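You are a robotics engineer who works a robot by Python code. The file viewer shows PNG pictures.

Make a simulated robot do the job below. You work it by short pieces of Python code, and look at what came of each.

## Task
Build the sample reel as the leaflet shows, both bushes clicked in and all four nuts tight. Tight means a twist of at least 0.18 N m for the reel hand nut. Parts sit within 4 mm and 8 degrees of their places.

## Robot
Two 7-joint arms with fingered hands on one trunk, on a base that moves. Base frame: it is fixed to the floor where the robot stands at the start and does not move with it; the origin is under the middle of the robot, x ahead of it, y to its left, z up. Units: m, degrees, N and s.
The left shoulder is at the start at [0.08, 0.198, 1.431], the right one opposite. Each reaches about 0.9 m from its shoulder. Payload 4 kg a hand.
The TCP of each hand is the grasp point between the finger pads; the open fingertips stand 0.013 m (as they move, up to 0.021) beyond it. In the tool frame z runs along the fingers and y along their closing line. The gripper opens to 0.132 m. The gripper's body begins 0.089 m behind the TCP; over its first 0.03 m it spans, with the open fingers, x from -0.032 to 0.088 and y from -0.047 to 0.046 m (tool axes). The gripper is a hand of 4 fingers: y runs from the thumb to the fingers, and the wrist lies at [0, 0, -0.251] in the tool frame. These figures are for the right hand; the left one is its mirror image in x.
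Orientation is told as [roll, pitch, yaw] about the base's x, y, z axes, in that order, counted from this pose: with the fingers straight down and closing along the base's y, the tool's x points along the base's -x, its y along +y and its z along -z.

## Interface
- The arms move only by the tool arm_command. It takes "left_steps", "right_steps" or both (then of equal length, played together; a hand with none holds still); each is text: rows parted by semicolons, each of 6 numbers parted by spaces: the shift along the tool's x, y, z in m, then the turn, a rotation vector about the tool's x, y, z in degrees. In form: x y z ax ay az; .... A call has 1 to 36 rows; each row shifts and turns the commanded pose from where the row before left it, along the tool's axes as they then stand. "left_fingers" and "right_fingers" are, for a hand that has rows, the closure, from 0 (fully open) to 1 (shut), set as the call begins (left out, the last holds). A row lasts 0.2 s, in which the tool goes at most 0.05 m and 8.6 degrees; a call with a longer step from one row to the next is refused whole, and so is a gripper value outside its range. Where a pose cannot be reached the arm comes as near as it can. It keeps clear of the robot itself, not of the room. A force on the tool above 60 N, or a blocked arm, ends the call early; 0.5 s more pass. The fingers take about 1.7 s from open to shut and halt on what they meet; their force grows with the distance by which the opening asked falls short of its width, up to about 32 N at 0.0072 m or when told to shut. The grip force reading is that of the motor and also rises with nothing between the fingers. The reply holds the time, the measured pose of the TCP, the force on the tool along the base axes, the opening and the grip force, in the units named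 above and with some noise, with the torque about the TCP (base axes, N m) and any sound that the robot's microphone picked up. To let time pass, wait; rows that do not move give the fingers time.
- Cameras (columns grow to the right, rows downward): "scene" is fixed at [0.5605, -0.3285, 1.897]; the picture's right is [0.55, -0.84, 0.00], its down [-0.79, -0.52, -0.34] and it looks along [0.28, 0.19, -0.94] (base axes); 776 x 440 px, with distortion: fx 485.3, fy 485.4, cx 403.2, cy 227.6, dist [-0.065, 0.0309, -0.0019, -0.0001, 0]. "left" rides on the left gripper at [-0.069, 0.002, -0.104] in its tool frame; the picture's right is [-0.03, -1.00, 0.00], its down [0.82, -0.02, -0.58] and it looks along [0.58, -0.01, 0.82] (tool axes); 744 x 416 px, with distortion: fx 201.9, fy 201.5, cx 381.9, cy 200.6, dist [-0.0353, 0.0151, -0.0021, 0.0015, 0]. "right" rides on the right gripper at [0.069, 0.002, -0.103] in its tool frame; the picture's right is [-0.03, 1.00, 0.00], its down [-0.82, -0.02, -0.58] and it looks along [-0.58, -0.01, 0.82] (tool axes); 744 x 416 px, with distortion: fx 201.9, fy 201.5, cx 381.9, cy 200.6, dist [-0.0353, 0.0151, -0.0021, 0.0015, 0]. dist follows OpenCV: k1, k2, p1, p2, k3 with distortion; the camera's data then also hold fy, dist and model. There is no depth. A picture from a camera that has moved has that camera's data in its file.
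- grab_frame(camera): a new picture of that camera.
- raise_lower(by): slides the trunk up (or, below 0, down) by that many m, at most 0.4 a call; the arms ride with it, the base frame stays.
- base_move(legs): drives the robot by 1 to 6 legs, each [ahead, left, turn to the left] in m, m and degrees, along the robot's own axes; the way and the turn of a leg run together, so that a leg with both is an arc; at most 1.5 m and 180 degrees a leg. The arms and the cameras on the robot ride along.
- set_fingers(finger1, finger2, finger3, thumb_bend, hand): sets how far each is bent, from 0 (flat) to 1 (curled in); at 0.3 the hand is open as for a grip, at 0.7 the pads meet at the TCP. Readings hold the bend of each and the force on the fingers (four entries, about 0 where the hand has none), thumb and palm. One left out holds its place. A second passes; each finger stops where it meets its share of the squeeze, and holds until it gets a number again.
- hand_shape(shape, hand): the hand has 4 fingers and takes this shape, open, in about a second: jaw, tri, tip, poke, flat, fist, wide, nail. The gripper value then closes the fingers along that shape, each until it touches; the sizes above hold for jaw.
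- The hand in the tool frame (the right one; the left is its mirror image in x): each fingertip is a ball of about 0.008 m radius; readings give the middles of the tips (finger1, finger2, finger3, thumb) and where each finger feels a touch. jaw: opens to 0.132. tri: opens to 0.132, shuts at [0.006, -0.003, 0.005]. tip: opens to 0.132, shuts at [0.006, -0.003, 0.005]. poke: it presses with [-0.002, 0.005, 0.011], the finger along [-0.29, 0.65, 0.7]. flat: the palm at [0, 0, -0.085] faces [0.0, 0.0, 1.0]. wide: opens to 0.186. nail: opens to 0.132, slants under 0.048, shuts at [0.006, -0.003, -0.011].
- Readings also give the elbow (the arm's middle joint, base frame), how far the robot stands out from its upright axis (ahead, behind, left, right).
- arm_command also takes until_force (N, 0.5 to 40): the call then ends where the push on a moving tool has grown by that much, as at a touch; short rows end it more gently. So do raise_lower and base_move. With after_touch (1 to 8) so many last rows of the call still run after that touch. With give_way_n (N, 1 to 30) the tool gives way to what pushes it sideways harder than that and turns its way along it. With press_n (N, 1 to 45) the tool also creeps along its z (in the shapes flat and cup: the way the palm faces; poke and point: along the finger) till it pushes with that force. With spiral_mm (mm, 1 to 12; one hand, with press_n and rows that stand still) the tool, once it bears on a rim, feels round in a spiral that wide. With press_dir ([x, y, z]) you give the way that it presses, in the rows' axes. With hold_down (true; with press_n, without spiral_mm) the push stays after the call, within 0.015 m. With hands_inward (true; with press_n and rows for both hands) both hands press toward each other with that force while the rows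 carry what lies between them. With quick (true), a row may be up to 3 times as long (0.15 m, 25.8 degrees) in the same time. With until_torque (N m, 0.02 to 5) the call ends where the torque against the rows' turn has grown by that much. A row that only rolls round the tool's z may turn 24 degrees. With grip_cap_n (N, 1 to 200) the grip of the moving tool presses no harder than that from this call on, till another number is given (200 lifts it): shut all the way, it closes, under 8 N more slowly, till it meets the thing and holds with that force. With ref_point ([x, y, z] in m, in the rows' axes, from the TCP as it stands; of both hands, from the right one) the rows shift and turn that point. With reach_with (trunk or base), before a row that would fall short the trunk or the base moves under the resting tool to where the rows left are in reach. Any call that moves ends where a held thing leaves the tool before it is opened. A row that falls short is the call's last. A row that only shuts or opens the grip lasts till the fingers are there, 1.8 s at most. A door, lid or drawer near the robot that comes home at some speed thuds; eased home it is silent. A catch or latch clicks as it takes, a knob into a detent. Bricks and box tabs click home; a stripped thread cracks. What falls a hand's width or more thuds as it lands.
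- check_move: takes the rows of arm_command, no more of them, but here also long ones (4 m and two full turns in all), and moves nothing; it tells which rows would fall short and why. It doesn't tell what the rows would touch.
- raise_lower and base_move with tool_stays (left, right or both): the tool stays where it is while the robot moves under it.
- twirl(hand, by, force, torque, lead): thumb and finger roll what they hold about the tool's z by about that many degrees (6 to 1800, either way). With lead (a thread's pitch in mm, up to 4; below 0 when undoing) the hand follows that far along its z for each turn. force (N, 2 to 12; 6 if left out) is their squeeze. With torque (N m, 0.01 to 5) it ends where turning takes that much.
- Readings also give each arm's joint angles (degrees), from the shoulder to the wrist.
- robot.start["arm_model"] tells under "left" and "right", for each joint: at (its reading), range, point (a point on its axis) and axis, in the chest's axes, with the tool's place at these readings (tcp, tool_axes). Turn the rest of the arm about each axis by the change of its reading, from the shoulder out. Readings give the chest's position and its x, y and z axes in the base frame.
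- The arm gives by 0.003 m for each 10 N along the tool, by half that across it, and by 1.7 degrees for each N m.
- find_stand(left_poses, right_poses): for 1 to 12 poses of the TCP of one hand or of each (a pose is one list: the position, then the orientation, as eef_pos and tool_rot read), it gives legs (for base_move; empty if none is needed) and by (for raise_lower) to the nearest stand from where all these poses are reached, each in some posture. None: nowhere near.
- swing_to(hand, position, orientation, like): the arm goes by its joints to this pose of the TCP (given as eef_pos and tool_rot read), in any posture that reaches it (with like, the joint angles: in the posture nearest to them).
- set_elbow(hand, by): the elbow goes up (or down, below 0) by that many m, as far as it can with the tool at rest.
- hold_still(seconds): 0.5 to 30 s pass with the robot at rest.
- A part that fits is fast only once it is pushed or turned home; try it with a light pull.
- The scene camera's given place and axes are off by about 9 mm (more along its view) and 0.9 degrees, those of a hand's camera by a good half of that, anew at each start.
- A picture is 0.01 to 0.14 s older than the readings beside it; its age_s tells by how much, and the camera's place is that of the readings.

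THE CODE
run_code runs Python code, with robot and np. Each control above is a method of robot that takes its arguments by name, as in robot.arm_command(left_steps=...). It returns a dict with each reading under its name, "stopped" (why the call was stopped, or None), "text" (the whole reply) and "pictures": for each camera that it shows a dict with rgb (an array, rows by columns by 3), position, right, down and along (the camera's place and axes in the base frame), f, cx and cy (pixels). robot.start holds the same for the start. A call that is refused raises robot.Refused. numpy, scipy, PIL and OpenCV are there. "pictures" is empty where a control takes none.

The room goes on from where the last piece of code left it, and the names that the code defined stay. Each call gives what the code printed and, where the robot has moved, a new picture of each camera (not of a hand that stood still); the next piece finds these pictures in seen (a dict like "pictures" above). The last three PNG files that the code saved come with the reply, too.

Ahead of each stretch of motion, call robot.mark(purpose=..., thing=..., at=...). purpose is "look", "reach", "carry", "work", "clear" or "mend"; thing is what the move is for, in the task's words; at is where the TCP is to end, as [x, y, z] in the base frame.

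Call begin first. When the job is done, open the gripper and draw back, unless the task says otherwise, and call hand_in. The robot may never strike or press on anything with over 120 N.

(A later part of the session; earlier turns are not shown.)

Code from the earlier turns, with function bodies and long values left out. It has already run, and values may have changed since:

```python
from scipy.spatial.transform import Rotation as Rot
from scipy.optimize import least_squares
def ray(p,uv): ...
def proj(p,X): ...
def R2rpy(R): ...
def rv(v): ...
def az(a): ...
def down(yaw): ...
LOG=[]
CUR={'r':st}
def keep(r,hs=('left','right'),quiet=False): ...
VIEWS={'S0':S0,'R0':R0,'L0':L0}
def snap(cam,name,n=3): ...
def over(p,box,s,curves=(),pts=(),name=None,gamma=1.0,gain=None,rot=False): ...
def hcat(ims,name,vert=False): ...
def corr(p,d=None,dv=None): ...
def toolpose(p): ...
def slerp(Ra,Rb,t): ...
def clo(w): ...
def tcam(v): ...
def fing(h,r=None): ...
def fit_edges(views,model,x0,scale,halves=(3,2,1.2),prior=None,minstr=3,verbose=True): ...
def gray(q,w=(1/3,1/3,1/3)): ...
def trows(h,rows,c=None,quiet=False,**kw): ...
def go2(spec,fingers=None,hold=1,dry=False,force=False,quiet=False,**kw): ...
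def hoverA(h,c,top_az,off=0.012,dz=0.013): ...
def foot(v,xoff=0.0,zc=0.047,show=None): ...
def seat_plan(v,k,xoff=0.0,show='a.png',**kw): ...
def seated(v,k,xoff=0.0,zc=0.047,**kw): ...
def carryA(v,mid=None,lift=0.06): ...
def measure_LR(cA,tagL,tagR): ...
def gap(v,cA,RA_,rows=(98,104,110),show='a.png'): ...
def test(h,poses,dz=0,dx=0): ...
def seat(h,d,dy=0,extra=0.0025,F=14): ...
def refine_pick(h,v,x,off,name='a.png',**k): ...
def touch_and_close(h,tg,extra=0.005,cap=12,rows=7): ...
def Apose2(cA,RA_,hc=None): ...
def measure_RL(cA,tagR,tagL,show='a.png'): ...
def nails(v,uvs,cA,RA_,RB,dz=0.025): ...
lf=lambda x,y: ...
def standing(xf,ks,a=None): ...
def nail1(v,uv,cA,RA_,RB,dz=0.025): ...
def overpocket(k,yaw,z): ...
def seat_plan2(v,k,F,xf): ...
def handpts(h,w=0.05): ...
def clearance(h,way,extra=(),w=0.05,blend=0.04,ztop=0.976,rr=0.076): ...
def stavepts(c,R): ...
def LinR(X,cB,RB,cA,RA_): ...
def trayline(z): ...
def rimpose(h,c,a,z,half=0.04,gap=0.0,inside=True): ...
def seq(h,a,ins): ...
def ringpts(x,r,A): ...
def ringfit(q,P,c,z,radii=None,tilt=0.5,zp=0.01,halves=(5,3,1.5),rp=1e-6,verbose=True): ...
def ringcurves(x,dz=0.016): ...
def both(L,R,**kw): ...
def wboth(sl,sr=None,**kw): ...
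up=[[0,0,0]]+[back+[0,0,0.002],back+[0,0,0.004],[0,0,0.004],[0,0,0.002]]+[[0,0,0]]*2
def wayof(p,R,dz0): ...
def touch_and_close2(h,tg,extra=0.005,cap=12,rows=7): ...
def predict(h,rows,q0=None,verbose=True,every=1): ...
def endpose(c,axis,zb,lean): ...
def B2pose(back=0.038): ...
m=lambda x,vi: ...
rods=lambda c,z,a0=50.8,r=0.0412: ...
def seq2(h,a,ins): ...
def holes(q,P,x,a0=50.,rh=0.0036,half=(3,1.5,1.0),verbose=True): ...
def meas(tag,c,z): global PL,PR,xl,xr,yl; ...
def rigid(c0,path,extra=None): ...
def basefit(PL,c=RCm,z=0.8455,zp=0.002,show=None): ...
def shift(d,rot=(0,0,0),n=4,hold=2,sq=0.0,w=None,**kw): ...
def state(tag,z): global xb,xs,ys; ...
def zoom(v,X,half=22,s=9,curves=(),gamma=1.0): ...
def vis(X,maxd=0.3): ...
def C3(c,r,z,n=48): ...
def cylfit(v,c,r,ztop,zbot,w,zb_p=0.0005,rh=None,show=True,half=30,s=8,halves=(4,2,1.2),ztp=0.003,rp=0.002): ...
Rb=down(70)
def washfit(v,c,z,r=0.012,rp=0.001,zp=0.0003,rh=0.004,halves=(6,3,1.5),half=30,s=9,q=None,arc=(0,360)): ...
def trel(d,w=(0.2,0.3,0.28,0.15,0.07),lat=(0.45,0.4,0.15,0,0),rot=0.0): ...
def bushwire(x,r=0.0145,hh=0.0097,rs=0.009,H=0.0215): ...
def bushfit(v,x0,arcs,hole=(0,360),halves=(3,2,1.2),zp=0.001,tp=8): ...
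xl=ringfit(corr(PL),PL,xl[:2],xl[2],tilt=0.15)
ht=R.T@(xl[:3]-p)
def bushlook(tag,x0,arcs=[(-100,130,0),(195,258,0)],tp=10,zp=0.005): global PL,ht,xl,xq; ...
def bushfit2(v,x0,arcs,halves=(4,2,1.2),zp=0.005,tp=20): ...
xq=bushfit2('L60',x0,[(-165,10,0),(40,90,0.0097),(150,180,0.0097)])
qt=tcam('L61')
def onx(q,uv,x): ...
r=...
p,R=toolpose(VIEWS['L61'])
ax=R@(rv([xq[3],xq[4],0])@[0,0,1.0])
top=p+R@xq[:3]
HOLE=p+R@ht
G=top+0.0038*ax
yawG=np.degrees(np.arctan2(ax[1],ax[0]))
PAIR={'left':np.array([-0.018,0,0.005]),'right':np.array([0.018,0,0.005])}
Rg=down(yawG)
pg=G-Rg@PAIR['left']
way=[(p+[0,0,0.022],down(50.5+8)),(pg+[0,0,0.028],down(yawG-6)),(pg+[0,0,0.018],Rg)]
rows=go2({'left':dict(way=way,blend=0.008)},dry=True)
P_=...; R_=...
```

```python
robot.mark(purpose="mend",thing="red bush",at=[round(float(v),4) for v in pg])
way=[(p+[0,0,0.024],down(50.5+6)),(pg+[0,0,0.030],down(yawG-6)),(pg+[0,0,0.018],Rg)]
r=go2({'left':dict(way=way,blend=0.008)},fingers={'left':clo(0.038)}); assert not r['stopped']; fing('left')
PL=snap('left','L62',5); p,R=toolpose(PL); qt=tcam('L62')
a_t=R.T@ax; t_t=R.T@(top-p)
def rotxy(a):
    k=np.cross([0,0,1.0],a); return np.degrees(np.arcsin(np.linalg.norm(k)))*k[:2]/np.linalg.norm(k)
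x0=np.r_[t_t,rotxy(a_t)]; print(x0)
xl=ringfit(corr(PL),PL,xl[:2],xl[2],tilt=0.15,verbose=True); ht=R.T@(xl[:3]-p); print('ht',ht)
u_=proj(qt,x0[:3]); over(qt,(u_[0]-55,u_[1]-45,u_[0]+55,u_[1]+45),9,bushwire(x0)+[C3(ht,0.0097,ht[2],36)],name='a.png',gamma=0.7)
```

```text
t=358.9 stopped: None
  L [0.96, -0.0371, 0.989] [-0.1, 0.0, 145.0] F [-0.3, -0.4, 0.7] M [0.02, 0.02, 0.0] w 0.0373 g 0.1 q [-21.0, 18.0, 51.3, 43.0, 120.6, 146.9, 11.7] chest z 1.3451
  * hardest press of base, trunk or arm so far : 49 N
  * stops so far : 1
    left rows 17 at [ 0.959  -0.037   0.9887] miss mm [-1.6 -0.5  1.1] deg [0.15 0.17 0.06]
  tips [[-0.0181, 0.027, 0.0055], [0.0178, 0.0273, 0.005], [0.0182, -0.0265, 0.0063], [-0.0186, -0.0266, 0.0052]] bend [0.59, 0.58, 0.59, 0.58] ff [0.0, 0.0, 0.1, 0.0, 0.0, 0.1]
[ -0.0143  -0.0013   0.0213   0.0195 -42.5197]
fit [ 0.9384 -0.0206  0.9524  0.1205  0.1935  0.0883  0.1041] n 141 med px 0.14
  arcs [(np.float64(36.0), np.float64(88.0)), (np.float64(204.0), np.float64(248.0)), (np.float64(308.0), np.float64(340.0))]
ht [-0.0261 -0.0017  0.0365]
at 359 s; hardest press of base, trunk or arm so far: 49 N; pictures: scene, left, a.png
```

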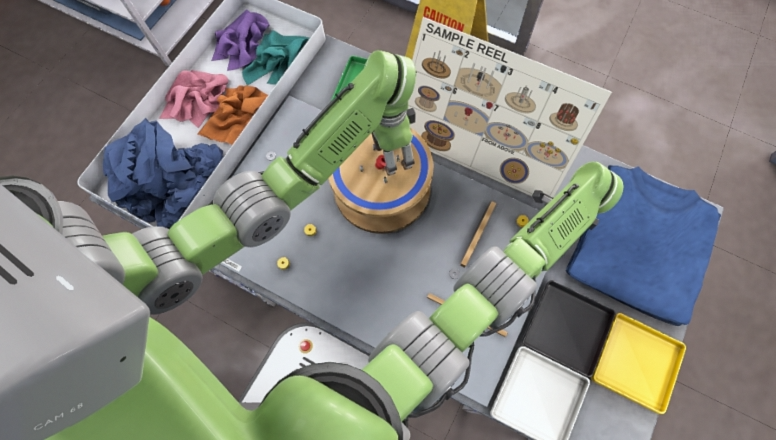

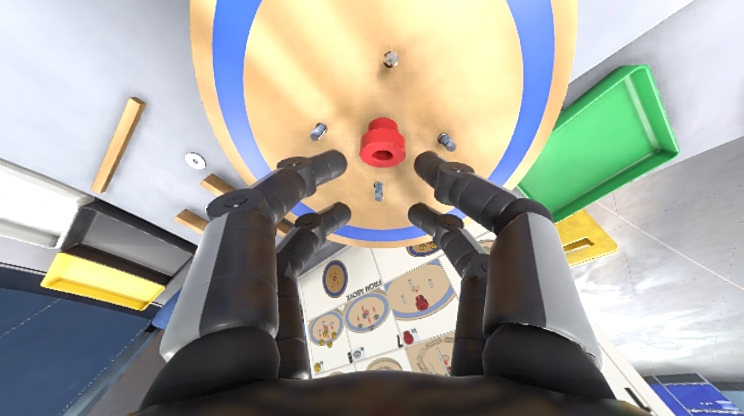

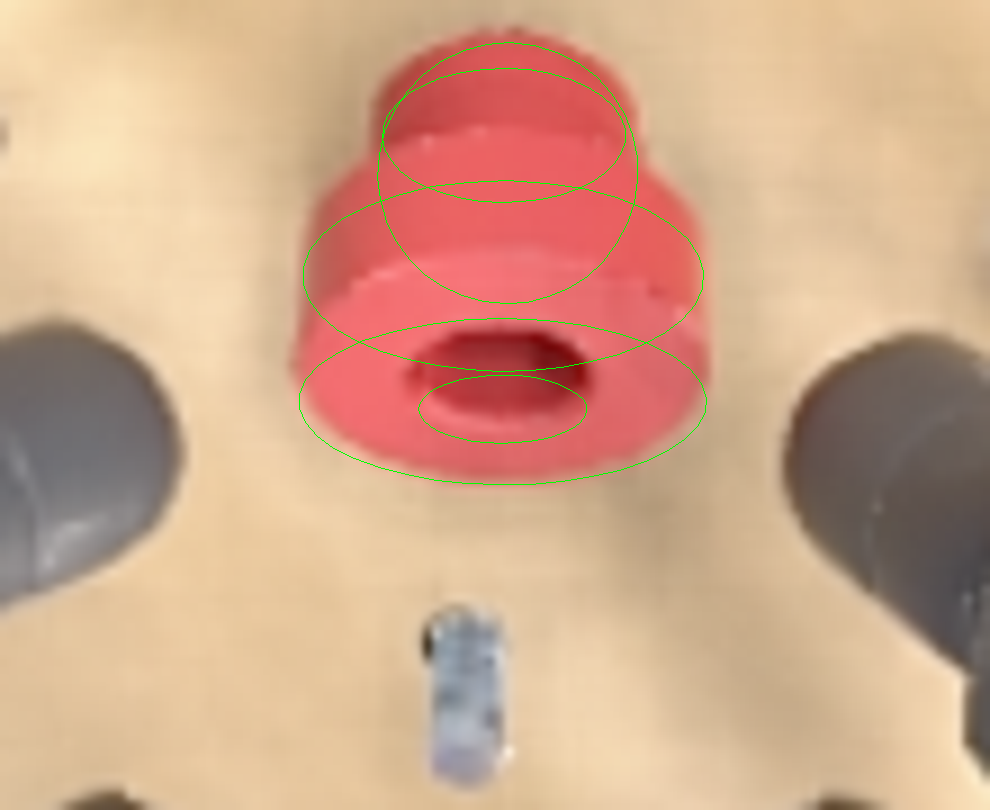

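```python
def aligned(v,c0):
    """camera of view v shifted so that the top flange's centre is at the origin, level"""
    P=VIEWS[v]; q=dict(corr(P)); x=ringfit(q,P,c0[:2],c0[2],tilt=0.15,verbose=False); q['position']=q['position']-x[:3]; return q,x
qa,xa=aligned('L61',xl); qb,xb=aligned('L62',xl); print(xa,xb)
def bw(x,rr,z,A): 
    Rb=rv([x[3],x[4],0]); return np.array([x[:3]+Rb@(rr*az(a)+[0,0,-z]) for a in A])
def rot_up(u):
    k=np.cross([0,0,1.0],u); return np.degrees(np.arcsin(np.linalg.norm(k)))*k[:2]/np.linalg.norm(k)
# manual picks in L62 (zoom s=9, box)
u0=np.array([int(u_[0]-55),int(u_[1]-45)]); px=lambda a,b:u0+(np.array([a,b])+0.5)/9-0.5
topB=[px(293,365),px(712,378),px(500,472),px(380,448),px(620,455),px(490,247),px(380,272),px(620,275)]
boreB=[px(404,377),px(596,382),px(500,330),px(500,428)]
footB=[px(510,30),px(400,75),px(615,70),px(372,120)]
undB=[px(340,180),px(665,175),px(310,230),px(700,222)]
qt61=tcam('L61'); u1=proj(qt61,xq[:3]); u1=np.array([int(u1[0]-70),int(u1[1]-60)]); pa=lambda a,b:u1+(np.array([a,b])+0.5)/7-0.5
topA=[pa(618,370),pa(530,270),pa(600,470),pa(540,548),pa(455,580),pa(375,500),pa(380,400),pa(440,310)]
boreA=[pa(515,365),pa(548,410),pa(485,492),pa(446,445)]
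undA=[pa(455,242),pa(300,430),pa(330,510)]
footA=[pa(270,375),pa(365,248)]
A=np.arange(0,360,1.)
def dist(q,c,pts):
    uv=proj(q,c); return [np.min(np.linalg.norm(uv-p_,axis=1)) for p_ in pts]
def res(x):
    r_,hh,rs,H,rb=x[5:]; o=[]
    for q,T,B,U,F in((qa,topA,boreA,undA,footA),(qb,topB,boreB,undB,footB)):
        o+=dist(q,bw(x,r_,0,A),T)+dist(q,bw(x,rb,0,A),B)+dist(q,bw(x,r_,hh,A),U)+dist(q,bw(x,rs,H,A),F)
    return np.array(o)
x0=np.r_[top-HOLE+[0,0,0.003],rot_up(-ax)*0.85,0.0145,0.0097,0.0093,0.0215,0.0063]
s=least_squares(res,x0,x_scale=[.001]*3+[1,1]+[.001]*5,diff_step=1e-3); xb2=s.x; print(np.round(xb2,4),np.abs(s.fun).mean())
ims=[]
for q,sc in((qa,7),(qb,7)):
    u=proj(q,xb2[:3]); ims.append(over(q,(u[0]-45,u[1]-50,u[0]+45,u[1]+40),sc,[bw(xb2,xb2[5],0,A),bw(xb2,xb2[9],0,A),bw(xb2,xb2[5],xb2[6],A),bw(xb2,xb2[7],xb2[8],A)],gamma=0.7))
hcat(ims).save('a.png') if hcat(ims) is not None else None
Rb=rv([xb2[3],xb2[4],0]); up=Rb@[0,0,1.0]; print('tilt',np.degrees(np.arccos(up[2])),'lean az',np.degrees(np.arctan2(up[1],up[0])),'foot',xb2[:3]-up*xb2[8],'lowest head',bw(xb2,xb2[5],xb2[6],A)[:,2].min(),'lowest foot',bw(xb2,xb2[7],xb2[8],A)[:,2].min())
```

```text
[ 0.9386 -0.0201  0.9522  0.081  -0.0982  0.0883  0.1041] [ 0.9384 -0.0206  0.9524  0.1224  0.2022  0.0883  0.1041]
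[ 0.0083 -0.0073  0.0134 21.6984 29.9771  0.0147  0.0104  0.0095  0.0234  0.0065] 1.3718257604116317
Traceback (most recent call last):
  File "code189", line 33, in <module>
    hcat(ims).save('a.png') if hcat(ims) is not None else None
                               ~~~~^^^^^
TypeError: hcat() missing 1 required positional argument: 'name'
at 359 s; hardest press of base, trunk or arm so far: 49 N; pictures: none, as the robot has not moved
```

```python
A=np.arange(0,361,3.)
def dist(q,c,pts):
    uv=proj(q,c); o=[]
    for p_ in pts:
        m=0.5*(uv[1:]+uv[:-1]); i=np.argmin(np.linalg.norm(m-p_,axis=1)); t=uv[i+1]-uv[i]; t/=np.linalg.norm(t); d=p_-m[i]; o.append(d[0]*t[1]-d[1]*t[0])
    return o
sc_=np.array([.001]*3+[1,1]+[.001]*5+[.001]*3)
def res(d):
    x=np.r_[x0,0,0,0]+d*sc_; r_,hh,rs,H,rb=x[5:10]; o=[]
    qa2=dict(qa); qa2['position']=qa['position']+x[10:]
    for q,T,B,U,F in((qa2,topA,boreA,undA,footA),(qb,topB,boreB,undB,footB)):
        o+=dist(q,bw(x,r_,0,A),T)+dist(q,bw(x,rb,0,A),B)+dist(q,bw(x,r_,hh,A),U)+dist(q,bw(x,rs,H,A),F)
    return np.r_[np.array(o)/0.4,d[10:]/0.7,d[5:10]/np.array([0.5,1,0.5,1.5,0.5])]
x0=np.r_[0.008,-0.006,0.018,20,28,0.0145,0.0097,0.0093,0.0215,0.0063]
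s=least_squares(res,np.zeros(13),loss='soft_l1'); xb2=np.r_[x0,0,0,0]+s.x*sc_; print(np.round(xb2,4),np.abs(s.fun).mean()*0.4)
ims=[]; qa2=dict(qa); qa2['position']=qa['position']+xb2[10:]
for q,sc in((qa2,7),(qb,7)):
    u=proj(q,xb2[:3]); ims.append(over(q,(u[0]-45,u[1]-50,u[0]+45,u[1]+40),sc,[bw(xb2,xb2[5],0,A),bw(xb2,xb2[9],0,A),bw(xb2,xb2[5],xb2[6],A),bw(xb2,xb2[7],xb2[8],A)],gamma=0.7))
hcat(ims,'a.png')
Rb=rv([xb2[3],xb2[4],0]); up=Rb@[0,0,1.0]; print('tilt',np.degrees(np.arccos(up[2])),'lean az',np.degrees(np.arctan2(up[1],up[0])),'foot',xb2[:3]-up*xb2[8],'lowest head',bw(xb2,xb2[5],xb2[6],A)[:,2].min(),'lowest foot',bw(xb2,xb2[7],xb2[8],A)[:,2].min())
```

```text
[ 0.008  -0.006   0.0135 22.8231 30.0449  0.015   0.0094  0.0104  0.0213  0.0064 -0.0005  0.0023 -0.0005] 0.5116056712170799
tilt 37.73053788993536 lean az -37.22154411515749 foot [-0.0023  0.0018 -0.0034] lowest head -0.003106423468147157 lowest foot -0.009699543604153357
at 359 s; hardest press of base, trunk or arm so far: 49 N; pictures: a.png
```

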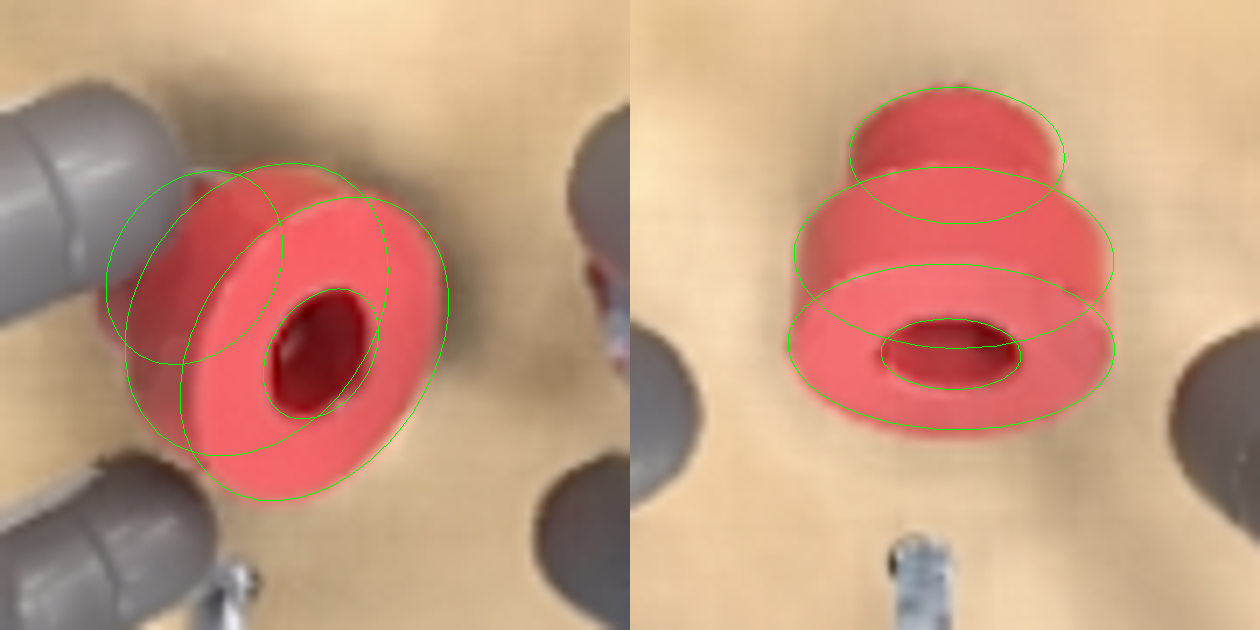

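```python
def bt(x,rr,z,A):
    Rb=rv([x[3],x[4],0]); return np.array([x[:3]+Rb@(rr*az(a)+[0,0,z]) for a in A])
def bushside(v,x0,far=(-100,100),near=(105,255),und=(110,250),foot=(110,250),rp=0.0002,halves=(3,2,1.2),name='a.png',extra=(),dp=1.0):
    """camera-side view (left hand): x = top centre, tilt x, tilt y, r, hh, rs, H, rb in the tool frame"""
    qt=tcam(v); P=VIEWS[v]
    def m(x,vi):
        if vi==0: return [(bt(x,x[5],0,np.arange(*far,6.)),0)]+([(bt(x,x[7],x[8],np.arange(*foot,8.)),0)] if foot else [])+([(bt(x,x[5],x[6],np.arange(*a,5.)),0) for a in ((100,135),(228,262))] if und else [])
        if vi==1: return [(bt(x,x[9],0,np.arange(0,360,10.)),0)]
        return [(bt(x,x[5],0,np.arange(*near,6.)),0)]+([(bt(x,x[5],x[6],np.arange(150,210,6.)),0)] if und else [])
    x=fit_edges([(qt,gray(P,(1,-1,0))),(qt,gray(P,(1,0,0))),(qt,gray(P,(1,0.5,0.5)))],m,x0,[.001]*3+[1,1]+[.001]*5,halves=halves,prior=[.005,.005,.005,10,10,rp,.001*dp,.0005*dp,.0015*dp,.0005*dp],minstr=1.5)
    A=np.arange(0,361,6.); u=proj(qt,x[:3])
    over(qt,(u[0]-45,u[1]-52,u[0]+45,u[1]+30),11,[bt(x,x[5],0,A),bt(x,x[9],0,A),bt(x,x[5],x[6],A),bt(x,x[7],x[8],A)]+list(extra),name=name,gamma=0.7)
    return x
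p,R=toolpose(VIEWS['L62'])
x0=np.r_[R.T@(xb2[:3]+xb[:3]-p),rotxy(R.T@(-up)),0.0147,0.0097,0.0095,0.0215,0.0064]; print(x0)
xq=bushside('L62',x0); axt=rv([xq[3],xq[4],0])@[0,0,1.0]
print('top rel hole',xq[:3]-ht,'foot',xq[:3]+axt*xq[8]-ht,'head low',bt(xq,xq[5],xq[6],np.arange(0,360,5.))[:,2].max()-ht[2],'grip',xq[:3]+0.0042*axt)
```

```text
[ -0.0162  -0.0013   0.023    1.5325 -37.4743   0.0147   0.0097   0.0095   0.0215   0.0064]
fit [ -0.0158  -0.0013   0.0237   0.5752 -33.1226   0.0147   0.0097   0.0098   0.0224   0.0062] n 147 med px 0.10
top rel hole [ 0.0103  0.0004 -0.0128] foot [-0.002   0.0002  0.006 ] head low 0.0033611422297116222 grip [-0.0181 -0.0013  0.0272]
at 359 s; hardest press of base, trunk or arm so far: 49 N; pictures: a.png
```

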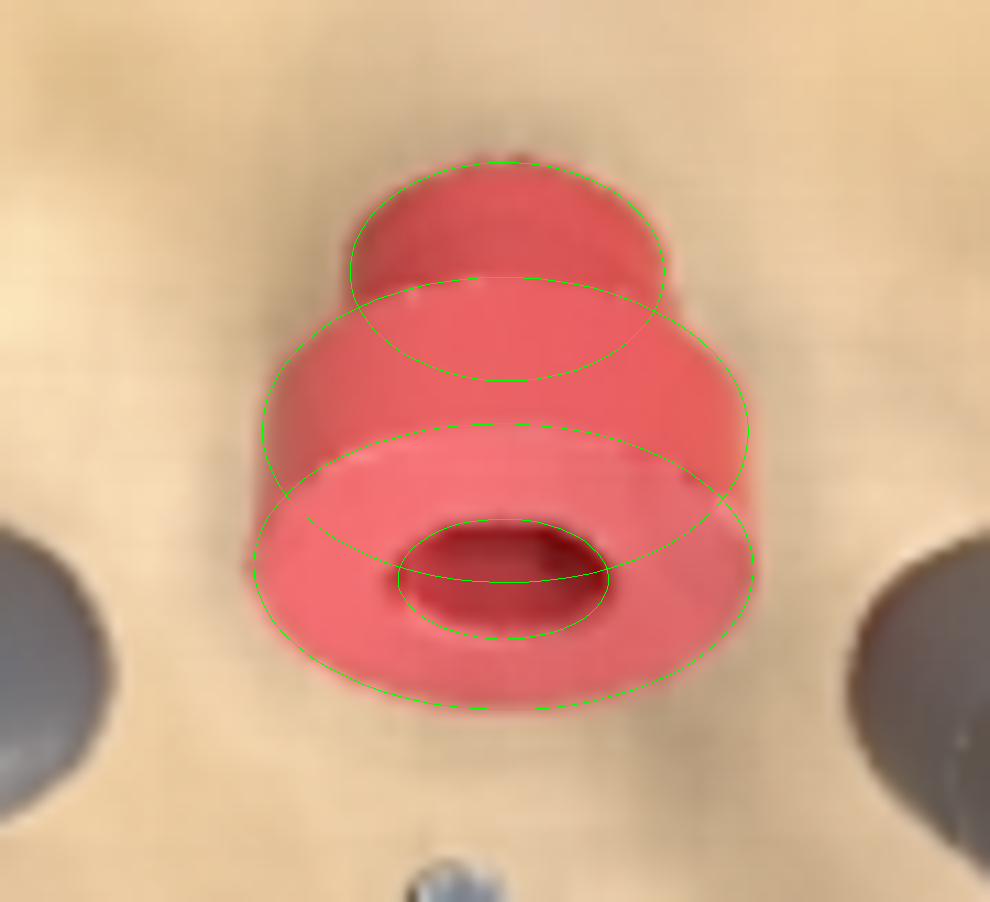

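```python
r=trows('left',trel([-0.0010,-0.0012,0.0180])); assert not r['stopped']; fing('left')
PL=snap('left','L63',5); p,R=toolpose(PL)
xl=ringfit(corr(PL),PL,xl[:2],xl[2],tilt=0.15,verbose=True); ht=R.T@(xl[:3]-p); print('ht',ht)
x0=xq.copy(); x0[:3]=xq[:3]-[-0.001,-0.0012,0.018]-0.03*np.array([0.05,0,0.128]); x0[5:]*=0.97
tips=np.array(r['left_fingertips']); ball=lambda c:[np.array([c+0.008*(np.cos(a)*np.array([0.9,0,-0.42])+np.sin(a)*np.array([0,1,0])) for a in np.linspace(0,6.283,30)])]
xq=bushside('L63',x0,far=(-75,75),extra=ball(tips[0])+ball(tips[3]),halves=(4,2,1.2)); axt=rv([xq[3],xq[4],0])@[0,0,1.0]
print('top rel hole',xq[:3]-ht,'foot',xq[:3]+axt*xq[8]-ht,'head low',bt(xq,xq[5],xq[6],np.arange(0,360,5.))[:,2].max()-ht[2],'grip',xq[:3]+0.0042*axt)
```

```text
t=360.3 stopped: None
  L [0.959, -0.0332, 0.972] [-0.1, -0.1, 144.9] F [-0.5, -0.6, -0.7] M [-0.01, 0.02, 0.0] w 0.0373 g 0.0 q [-20.7, 17.6, 48.3, 45.1, 123.0, 143.9, 13.6] chest z 1.3451
  * hardest press of base, trunk or arm so far : 49 N
  * stops so far : 1
  tips [[-0.0181, 0.027, 0.0055], [0.0178, 0.0273, 0.005], [0.0182, -0.0265, 0.0063], [-0.0186, -0.0266, 0.0052]] bend [0.59, 0.58, 0.59, 0.58] ff [0.0, 0.1, 0.0, 0.0, 0.0, 0.1]
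fit [ 0.9393 -0.02    0.9518  0.0132 -0.0687  0.0883  0.1041] n 151 med px 0.14
  arcs [(np.float64(40.0), np.float64(86.0)), (np.float64(204.0), np.float64(248.0)), (np.float64(300.0), np.float64(348.0))]
ht [-0.0249  0.0002  0.0183]
fit [ -0.0162   0.0007   0.0016   0.6266 -33.1197   0.0142   0.0094   0.0097   0.0215   0.0061] n 138 med px 0.08
top rel hole [ 0.0087  0.0005 -0.0167] foot [-0.0031  0.0003  0.0013] head low -0.001004748936714022 grip [-0.0185  0.0007  0.0051]
at 360 s; hardest press of base, trunk or arm so far: 49 N; pictures: scene, left, a.png
```

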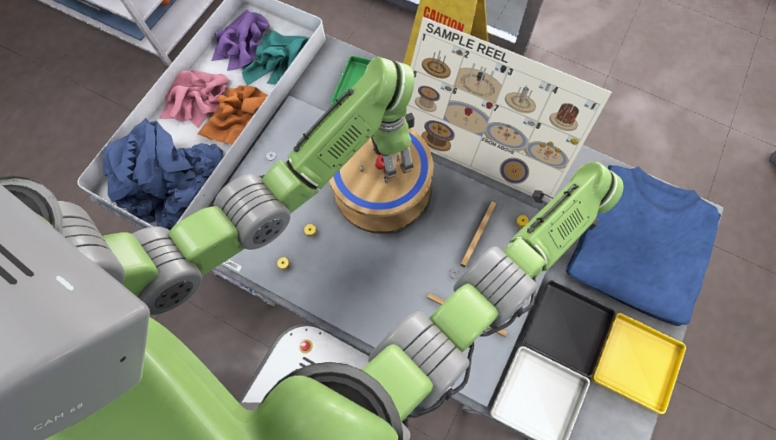

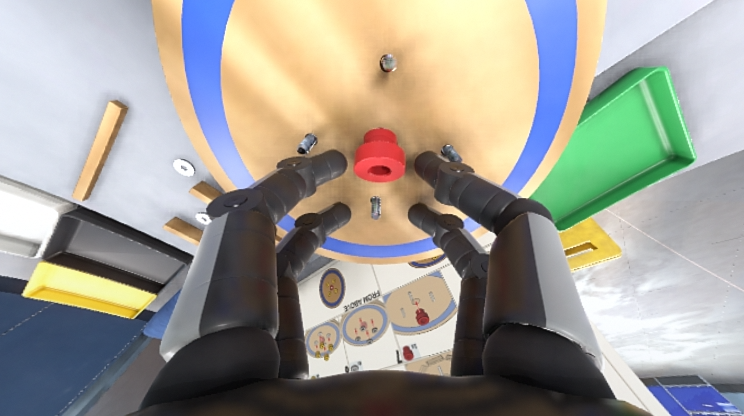

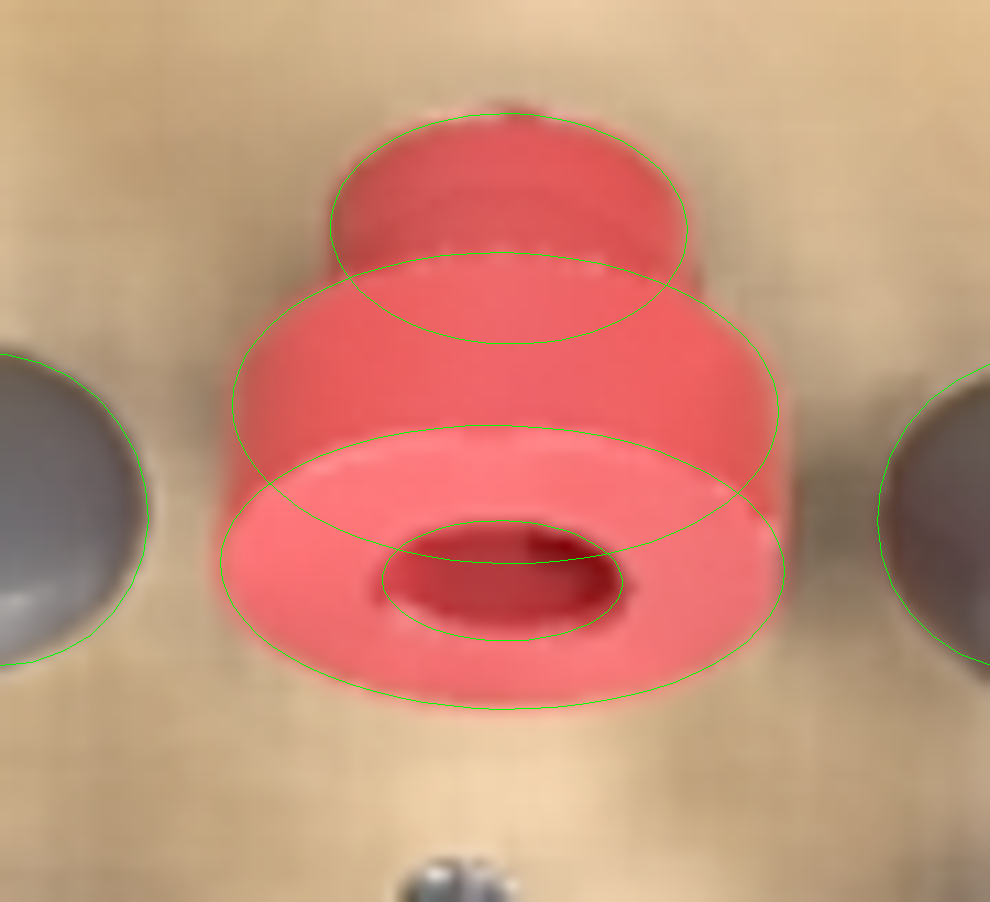

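```python
seen_=None
for i,r in enumerate(LOG):
    for h in('left','right'):
        ff=r.get(h+'_finger forces')
        if ff and max(ff)>2:
            key=(h,tuple(np.round(r[h+'_bend'],1)))
            if key!=seen_: print(i,r['clock'],h,r[h+'_shape'],r[h+'_bend'],ff[:4],r[h+'_fingertips'],r.get(h+'_touch'))
            seen_=key
```

```text
, -0.0586, 0.0064]] [[0.0168, 0.0622, 0.011], None, None, [0.018, -0.052, 0.0058]]
80 213.3 right tri [0.6, 0.6, 0.6, 0.59] [10.5, 10.6, 10.1, 0.0] [[0.018, 0.0253, 0.0051], [-0.0187, 0.0245, 0.0051], [-0.0183, -0.0248, 0.0047], [0.0182, -0.0251, 0.0049]] [[0.0186, 0.0197, 0.0052], [-0.0184, 0.02, 0.0053], [-0.0179, -0.0201, 0.0048], [0.0184, -0.0203, 0.0045]]
83 220.4 left fingers [0.36, 0.69, 0.68, 0.37] [0.0, 3.7, 4.1, 0.0] [[-0.0181, 0.0645, 0.005], [0.019, 0.0117, 0.0021], [0.0183, -0.013, 0.0024], [-0.019, -0.0692, 0.0048]] [None, [0.0181, 0.0047, 0.0019], [0.0178, -0.007, 0.0035], None]
83 220.4 right tri [0.6, 0.6, 0.6, 0.59] [10.9, 10.3, 10.0, 0.0] [[0.018, 0.0253, 0.0051], [-0.0187, 0.0245, 0.0051], [-0.0177, -0.0254, 0.0051], [0.0182, -0.0251, 0.0049]] [[0.0183, 0.0205, 0.0048], [-0.0182, 0.0192, 0.0047], [-0.0185, -0.0195, 0.0047], [0.0177, -0.0197, 0.0049]]
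84 226.7 left fingers [0.36, 0.69, 0.68, 0.37] [0.0, 3.9, 3.9, 0.0] [[-0.0181, 0.0645, 0.005], [0.019, 0.0117, 0.0021], [0.0183, -0.013, 0.0024], [-0.019, -0.0692, 0.0048]] [None, [0.018, 0.0059, 0.0021], [0.0179, -0.0068, 0.0028], None]
91 239.6 left jaw [0.51, 0.5, 0.5, 0.51] [0.0, 3.6, 2.5, 0.1] [[-0.0182, 0.0405, 0.0047], [0.0181, 0.0408, 0.0051], [0.0175, -0.0395, 0.0043], [-0.0196, -0.0404, 0.0042]] [None, [0.024, 0.0384, 0.0052], [0.0244, -0.0379, 0.005], None]
91 239.6 right tri [0.5, 0.51, 0.51, 0.51] [3.6, 0.0, 0.0, 0.0] [[0.0179, 0.04, 0.0044], [-0.018, 0.0402, 0.0046], [-0.0172, -0.0388, 0.0051], [0.0178, -0.0401, 0.0048]] [[0.0241, 0.0383, 0.0049], None, None, [0.0243, -0.0378, 0.0036]]
92 242.1 left jaw [0.51, 0.5, 0.5, 0.51] [0.0, 10.1, 7.6, 0.1] [[-0.0182, 0.0405, 0.0047], [0.0178, 0.0399, 0.0049], [0.0177, -0.0409, 0.0047], [-0.0196, -0.0404, 0.0042]] [None, [0.0227, 0.0377, 0.0053], [0.0243, -0.0392, 0.0044], None]
92 242.1 right tri [0.5, 0.51, 0.51, 0.5] [8.3, 0.0, 0.1, 0.0] [[0.0184, 0.0409, 0.0053], [-0.018, 0.0402, 0.0046], [-0.0172, -0.0388, 0.0051], [0.0177, -0.0412, 0.0049]] [[0.0225, 0.0386, 0.0055], None, None, [0.0234, -0.0394, 0.0051]]
93 245.7 left jaw [0.51, 0.5, 0.51, 0.51] [0.0, 11.4, 7.4, 0.0] [[-0.0182, 0.0405, 0.0047], [0.0175, 0.0418, 0.0051], [0.0179, -0.0403, 0.0049], [-0.0196, -0.0404, 0.0042]] [None, [0.0239, 0.0383, 0.0053], [0.0242, -0.0377, 0.0054], None]
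93 245.7 right tri [0.5, 0.51, 0.51, 0.51] [11.9, 0.0, 0.1, 0.0] [[0.0184, 0.0409, 0.0053], [-0.018, 0.0402, 0.0046], [-0.0172, -0.0388, 0.0051], [0.0184, -0.0397, 0.0056]] [[0.0231, 0.0392, 0.0051], None, None, [0.0221, -0.0378, 0.0046]]
94 247.5 left jaw [0.51, 0.53, 0.52, 0.51] [0.0, 4.9, 3.8, 0.0] [[-0.0182, 0.0405, 0.0047], [0.0184, 0.0358, 0.0046], [0.0182, -0.0381, 0.0056], [-0.0196, -0.0404, 0.0042]] [None, [0.0239, 0.034, 0.0055], [0.0237, -0.0353, 0.0045], None]
94 247.5 right tri [0.54, 0.51, 0.51, 0.52] [5.0, 0.0, 0.0, 0.0] [[0.0182, 0.0354, 0.0054], [-0.018, 0.0402, 0.0046], [-0.0172, -0.0388, 0.0051], [0.0198, -0.0388, 0.0048]] [[0.0237, 0.0344, 0.0043], None, None, [0.0253, -0.0363, 0.0047]]
98 255.8 right tri [0.59, 0.59, 0.6, 0.6] [11.3, 11.1, 10.7, 0.0] [[0.0176, 0.0256, 0.0047], [-0.0186, 0.0261, 0.0049], [-0.0175, -0.0252, 0.005], [0.0175, -0.0242, 0.0053]] [[0.0173, 0.0209, 0.0054], [-0.0182, 0.0193, 0.0045], [-0.018, -0.0195, 0.0048], [0.0177, -0.0191, 0.005]]
102 264.6 left fingers [0.35, 0.69, 0.67, 0.38] [0.0, 3.7, 4.4, 0.1] [[-0.018, 0.065, 0.0065], [0.0177, 0.0109, 0.0032], [0.0172, -0.0127, 0.0039], [-0.019, -0.0645, 0.0062]] [None, [0.0175, 0.005, 0.0026], [0.0174, -0.0068, 0.0041], None]
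102 264.6 right tri [0.59, 0.59, 0.6, 0.6] [11.1, 11.0, 10.7, 0.0] [[0.0176, 0.0256, 0.0047], [-0.0186, 0.0261, 0.0049], [-0.0175, -0.0252, 0.005], [0.0175, -0.0242, 0.0053]] [[0.0182, 0.0211, 0.0051], [-0.0172, 0.0199, 0.005], [-0.018, -0.0203, 0.0045], [0.0179, -0.0187, 0.005]]
103 268.2 left fingers [0.35, 0.69, 0.67, 0.38] [0.1, 4.0, 4.0, 0.0] [[-0.018, 0.065, 0.0065], [0.0177, 0.0109, 0.0032], [0.0172, -0.0127, 0.0039], [-0.019, -0.0645, 0.0062]] [None, [0.0175, 0.0046, 0.0028], [0.0178, -0.0071, 0.0039], None]
109 279.7 right fingers [0.39, 0.31, 0.31, 0.35] [3.6, 0.1, 0.0, 0.0] [[0.018, 0.0605, 0.0062], [-0.018, 0.0719, 0.0055], [-0.0179, -0.0721, 0.0046], [0.0187, -0.0619, 0.0065]] [[0.0194, 0.0539, 0.0075], None, None, [0.0192, -0.0564, 0.0069]]
114 291.0 right tri [0.59, 0.59, 0.61, 0.6] [11.4, 10.7, 10.0, 0.0] [[0.0188, 0.0272, 0.0054], [-0.0178, 0.0256, 0.0051], [-0.0176, -0.0241, 0.006], [0.0181, -0.0239, 0.0052]] [[0.0176, 0.0203, 0.0052], [-0.0181, 0.0209, 0.0056], [-0.017, -0.0191, 0.0044], [0.0182, -0.0195, 0.0052]]
117 297.7 left fingers [0.35, 0.69, 0.68, 0.38] [0.0, 3.2, 3.9, 0.0] [[-0.018, 0.065, 0.0065], [0.0175, 0.0109, 0.0031], [0.0182, -0.0123, 0.0031], [-0.019, -0.0645, 0.0062]] [None, [0.0179, 0.0051, 0.0019], [0.0172, -0.0074, 0.0033], None]
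117 297.7 right tri [0.59, 0.59, 0.61, 0.6] [11.5, 10.5, 10.0, 0.0] [[0.0171, 0.0256, 0.0046], [-0.0178, 0.0256, 0.0051], [-0.0176, -0.0241, 0.006], [0.0181, -0.0239, 0.0052]] [[0.0177, 0.0207, 0.0051], [-0.0178, 0.0211, 0.0052], [-0.0175, -0.0192, 0.005], [0.0181, -0.0193, 0.0053]]
118 303.6 left fingers [0.35, 0.69, 0.68, 0.38] [0.0, 3.8, 3.8, 0.1] [[-0.018, 0.065, 0.0065], [0.0175, 0.0109, 0.0031], [0.0182, -0.0123, 0.0031], [-0.019, -0.0645, 0.0062]] [None, [0.0185, 0.0052, 0.0022], [0.0181, -0.0072, 0.0023], None]
125 316.6 left jaw [0.51, 0.5, 0.5, 0.51] [0.0, 8.8, 7.1, 0.0] [[-0.0176, 0.0401, 0.0049], [0.0185, 0.041, 0.0057], [0.018, -0.041, 0.0049], [-0.0193, -0.0395, 0.0049]] [None, [0.0229, 0.0392, 0.0062], [0.0246, -0.0388, 0.0049], None]
125 316.6 right tri [0.5, 0.51, 0.51, 0.5] [6.4, 0.1, 0.0, 0.1] [[0.0181, 0.0418, 0.005], [-0.0182, 0.0399, 0.0054], [-0.0175, -0.0406, 0.0048], [0.0191, -0.041, 0.0055]] [[0.024, 0.0392, 0.0051], None, None, [0.0244, -0.0387, 0.0047]]
126 321.7 left jaw [0.51, 0.5, 0.51, 0.51] [0.0, 8.1, 9.0, 0.0] [[-0.0176, 0.0401, 0.0049], [0.0179, 0.04, 0.0047], [0.0174, -0.0399, 0.0042], [-0.0193, -0.0395, 0.0049]] [None, [0.0223, 0.0381, 0.0049], [0.0235, -0.0378, 0.0051], None]
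126 321.7 right tri [0.51, 0.51, 0.51, 0.51] [7.0, 0.1, 0.0, 0.0] [[0.0176, 0.0399, 0.0051], [-0.0182, 0.0399, 0.0054], [-0.0175, -0.0406, 0.0048], [0.0181, -0.041, 0.0049]] [[0.0238, 0.0379, 0.0045], None, None, [0.0238, -0.0379, 0.0041]]
127 323.4 left jaw [0.51, 0.51, 0.51, 0.51] [0.0, 8.3, 9.6, 0.0] [[-0.0176, 0.0401, 0.0049], [0.0179, 0.04, 0.0047], [0.0174, -0.0399, 0.0042], [-0.0193, -0.0395, 0.0049]] [None, [0.023, 0.0375, 0.0052], [0.0227, -0.0378, 0.0039], None]
127 323.4 right tri [0.51, 0.51, 0.51, 0.51] [8.0, 0.0, 0.1, 0.0] [[0.0176, 0.0399, 0.0051], [-0.0182, 0.0399, 0.0054], [-0.0175, -0.0406, 0.0048], [0.0185, -0.0405, 0.0051]] [[0.0226, 0.0379, 0.0049], None, None, [0.0227, -0.0384, 0.0037]]
128 324.8 left jaw [0.51, 0.51, 0.51, 0.51] [0.1, 9.0, 8.4, 0.0] [[-0.0176, 0.0401, 0.0049], [0.0179, 0.04, 0.0047], [0.0181, -0.04, 0.0056], [-0.0193, -0.0395, 0.0049]] [None, [0.023, 0.0381, 0.0048], [0.0229, -0.0381, 0.0066], None]
128 324.8 right tri [0.51, 0.51, 0.51, 0.51] [7.5, 0.0, 0.0, 0.1] [[0.0176, 0.0399, 0.0051], [-0.0182, 0.0399, 0.0054], [-0.0175, -0.0406, 0.0048], [0.0193, -0.0393, 0.0054]] [[0.0229, 0.0376, 0.0047], None, None, [0.0235, -0.0377, 0.0043]]
129 327.2 left jaw [0.51, 0.51, 0.51, 0.51] [0.1, 9.4, 10.4, 0.0] [[-0.0176, 0.0401, 0.0049], [0.0179, 0.04, 0.0047], [0.0178, -0.0405, 0.0051], [-0.0193, -0.0395, 0.0049]] [None, [0.0232, 0.0363, 0.0047], [0.0231, -0.0384, 0.0047], None]
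129 327.2 right tri [0.51, 0.51, 0.51, 0.51] [9.1, 0.0, 0.0, 0.1] [[0.0176, 0.0399, 0.0051], [-0.0182, 0.0399, 0.0054], [-0.0175, -0.0406, 0.0048], [0.018, -0.0403, 0.0041]] [[0.0238, 0.0375, 0.0047], None, None, [0.0232, -0.0376, 0.0045]]
135 339.4 left jaw [0.72, 0.73, 0.72, 0.7] [21.2, 17.5, 15.3, 0.0] [[-0.0179, 0.004, 0.0033], [0.0174, 0.0018, 0.0019], [0.0178, -0.0049, 0.0041], [-0.0199, -0.0004, 0.0029]] [[-0.0158, 0.0026, 0.003], [0.0152, 0.0007, 0.0019], [0.0156, -0.0019, 0.0026], None]
at 360 s; hardest press of base, trunk or arm so far: 49 N; pictures: none, as the robot has not moved
```

```python
r=keep(robot.set_fingers(finger1=0.72,thumb_bend=0.72,hand='left'),hs=('left',)); fing('left')
PL=snap('left','L64',5); p,R=toolpose(PL)
xl=ringfit(corr(PL),PL,xl[:2],xl[2],tilt=0.15,verbose=False); ht=R.T@(xl[:3]-p); print('ht',ht)
tips=np.array(r['left_fingertips'])
xq=bushside('L64',xq,far=(-60,60),near=(125,235),extra=ball(tips[0])+ball(tips[3]),halves=(4,2,1.2),dp=0.3); axt=rv([xq[3],xq[4],0])@[0,0,1.0]
print('top rel hole',xq[:3]-ht,'foot',xq[:3]+axt*xq[8]-ht,'grip',xq[:3]+0.0042*axt)
```

```text
t=361.3 stopped: None
  L [0.9605, -0.0342, 0.9729] [-0.2, -0.1, 144.9] F [2.6, 1.7, 0.7] M [0.0, -0.03, -0.06] w 0.0253 g 6.8 q [-20.6, 17.6, 48.3, 45.1, 122.9, 143.8, 13.5] chest z 1.346
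  * left_mean force : [0.48, 0.47, 0.15]
  * left_touch : [[-0.019, 0.0184, 0.0061], None, None, [-0.0192, -0.0117, 0.0069]]
  * hardest press of base, trunk or arm so far : 49 N
  * stops so far : 1
  tips [[-0.0171, 0.0242, 0.0066], [0.0178, 0.0273, 0.005], [0.0182, -0.0265, 0.0063], [-0.0174, -0.0163, 0.007]] bend [0.6, 0.58, 0.59, 0.67] ff [4.7, 0.0, 0.0, 0.0, 7.6, 0.1]
ht [-0.0248  0.0018  0.0184]
fit [ -0.0158   0.0035   0.0014   4.4986 -34.3931   0.0142   0.0094   0.0097   0.0214   0.0061] n 127 med px 0.11
top rel hole [ 0.009   0.0017 -0.017 ] foot [-0.003   0.0002  0.0006] grip [-0.0182  0.0032  0.0049]
at 361 s; hardest press of base, trunk or arm so far: 49 N; pictures: scene, left, a.png
```

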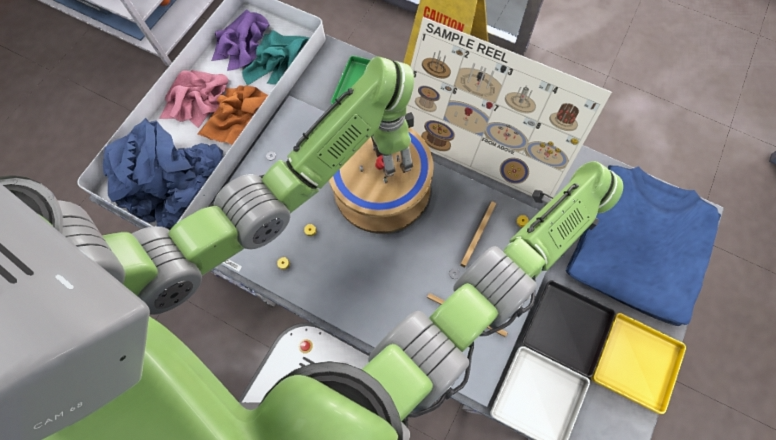

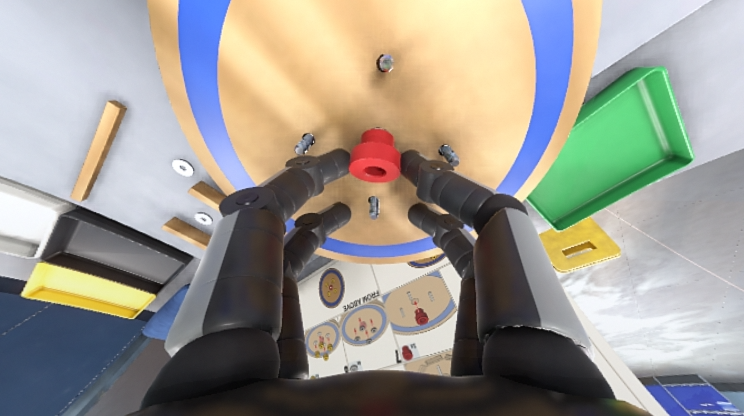

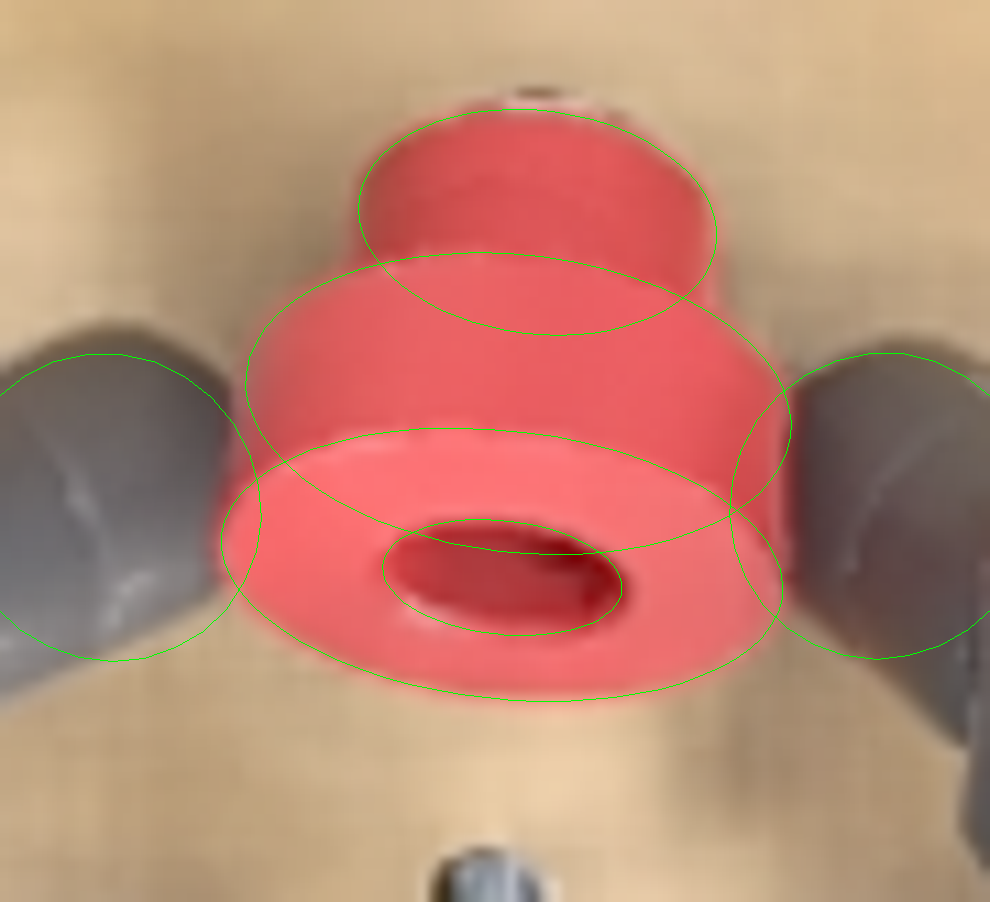

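```python
p,R=toolpose(VIEWS['L64']); HOLE=xl[:3].copy()
axt=rv([2.0,-34.0,0])@[0,0,1.0]; foot_t=xq[:3]+axt*xq[8]+[0,0.001,0]
axw=R@axt; k=np.cross(axw,[0,0,-1.0]); Rt=Rot.from_rotvec(k/np.linalg.norm(k)*np.arcsin(np.linalg.norm(k))).as_matrix()
p=np.array(p)
for dy in (40.5,-49.5):
    Rf=rv([0,0,dy])@Rt@R; pf=HOLE+[0,0,0.005]-Rf@foot_t
    foot0=p+R@foot_t
    way=[(p+R@np.array([0,-0.002,0])-axw*0.006,R)]
    Rm=slerp(R,Rt@R,0.45); way.append((HOLE+[0.001,-0.001,0.009]-Rm@foot_t,Rm))
    Rm=slerp(Rm,Rf,0.6); way.append((HOLE+[0,0,0.009]-Rm@foot_t,Rm)); way.append((pf,Rf))
    rows=go2({'left':dict(way=way,blend=0.004)},dry=True); print(dy,pf,R2rpy(Rf)); print(predict('left',rows['left'],every=4))
    WAYS=globals().setdefault('WAYS',{}); WAYS[dy]=way
```

```text
rows 12 every row is in reach
40.5 [ 0.9508 -0.0127  0.9899] [   2.2732   33.992  -173.8714]
1 [-20.  17.  49.  47. 124. 143.  14.] j3 [ 0.124  0.181 -0.16 ] j4 [ 0.282  0.123 -0.196] wrist dist 0.513 err 0.000
5 [-18.   0.  47.  76. 138. 128.  36.] j3 [ 0.079  0.198 -0.168] j4 [ 0.219  0.152 -0.256] wrist dist 0.423 err 0.000
9 [-23.  -7.  41.  91. 133. 114.  68.] j3 [ 0.059  0.206 -0.167] j4 [ 0.173  0.157 -0.285] wrist dist 0.375 err 0.000
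(array([0.057, 0.167, 0.369]), array([-24.6834,  -7.8683,  40.0121,  92.3638, 131.2484, 112.317 ,  74.3844]))
rows 13 every row is in reach
-49.5 [ 0.9448 -0.0305  0.9899] [ 2.2732 33.992  96.1286]
1 [-20.  17.  49.  47. 124. 143.  14.] j3 [ 0.124  0.181 -0.16 ] j4 [ 0.282  0.123 -0.197] wrist dist 0.513 err 0.000
5 [-13.   4.  49.  67. 146. 133.   7.] j3 [ 0.089  0.195 -0.167] j4 [ 0.241  0.16  -0.239] wrist dist 0.449 err 0.000
9 [ -6.   6.  48.  62. 161. 135. -23.] j3 [ 0.095  0.196 -0.167] j4 [ 0.251  0.179 -0.236] wrist dist 0.465 err 0.000
13 [ -5.   9.  45.  60. 163. 139. -35.] j3 [ 0.104  0.196 -0.166] j4 [ 0.261  0.183 -0.235] wrist dist 0.477 err 0.000
(array([0.089, 0.241, 0.449]), array([ -4.5723,   8.9461,  45.0841,  59.7137, 163.    , 138.9076, -34.9404]))
at 361 s; hardest press of base, trunk or arm so far: 49 N; pictures: scene
```

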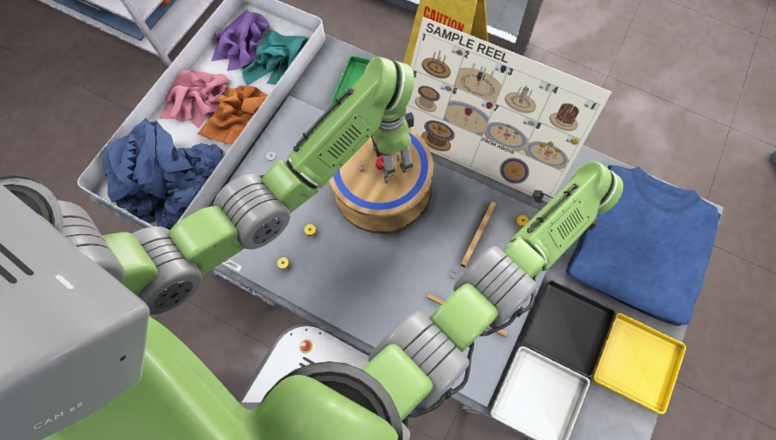

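```python
way=WAYS[40.5]
r=go2({'left':dict(way=way,blend=0.004,w=6.0)}); assert not r['stopped']; fing('left')
PL=snap('left','L65',5); p,R=toolpose(PL)
xl=ringfit(corr(PL),PL,xl[:2],xl[2],tilt=0.15,verbose=True); ht=R.T@(xl[:3]-p); print('ht',ht)
hole_t=lambda rr:np.array([R.T@(xl[:3]+rr*az(a)-p) for a in np.arange(0,361,10.)])
x0=xq.copy(); x0[1]+=0.001
xq=bushside('L65',x0,far=(-60,60),near=(125,235),extra=[hole_t(0.0097)],halves=(4,2,1.2),dp=0.3); axt=rv([xq[3],xq[4],0])@[0,0,1.0]
print('world: axis',R@axt,'top rel hole',R@(xq[:3]-ht),'foot',R@(xq[:3]+axt*xq[8]-ht))
```

```text
t=364.2 stopped: None
  L [0.9496, -0.0154, 0.9893] [2.6, 34.0, -173.8] F [-0.8, -0.8, -0.4] M [0.01, 0.01, -0.04] w 0.0252 g 5.7 q [-24.7, -7.5, 39.4, 92.7, 131.5, 112.4, 74.6] chest z 1.3462
  * left_touch : [[-0.0181, 0.02, 0.0069], None, None, [-0.0198, -0.0085, 0.006]]
  * hardest press of base, trunk or arm so far : 49 N
  * stops so far : 1
    left rows 14 at [ 0.9483 -0.0148  0.9875] miss mm [-2.4 -2.  -2.3] deg [-0.4   0.12 -0.07]
  tips [[-0.0175, 0.0246, 0.0077], [0.0178, 0.0273, 0.005], [0.0182, -0.0265, 0.0063], [-0.0189, -0.0152, 0.0057]] bend [0.59, 0.58, 0.59, 0.67] ff [6.1, 0.1, 0.0, 0.1, 5.9, 0.0]
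fit [ 0.9378 -0.019   0.9523 -0.1066  0.2324  0.0883  0.1041] n 161 med px 0.13
  arcs [(np.float64(2.0), np.float64(16.0)), (np.float64(64.0), np.float64(128.0)), (np.float64(246.0), np.float64(298.0)), (np.float64(340.0), np.float64(356.0))]
ht [-0.0288  0.002   0.0233]
fit [ -0.0169   0.0058   0.0006   3.6491 -35.6582   0.0138   0.0098   0.0097   0.0215   0.0063] n 127 med px 0.09
world: axis [-0.0337  0.0173 -0.9993] top rel hole [-0.0025 -0.003   0.0256] foot [-0.0033 -0.0026  0.0041]
at 364 s; hardest press of base, trunk or arm so far: 49 N; pictures: scene, left, a.png
```

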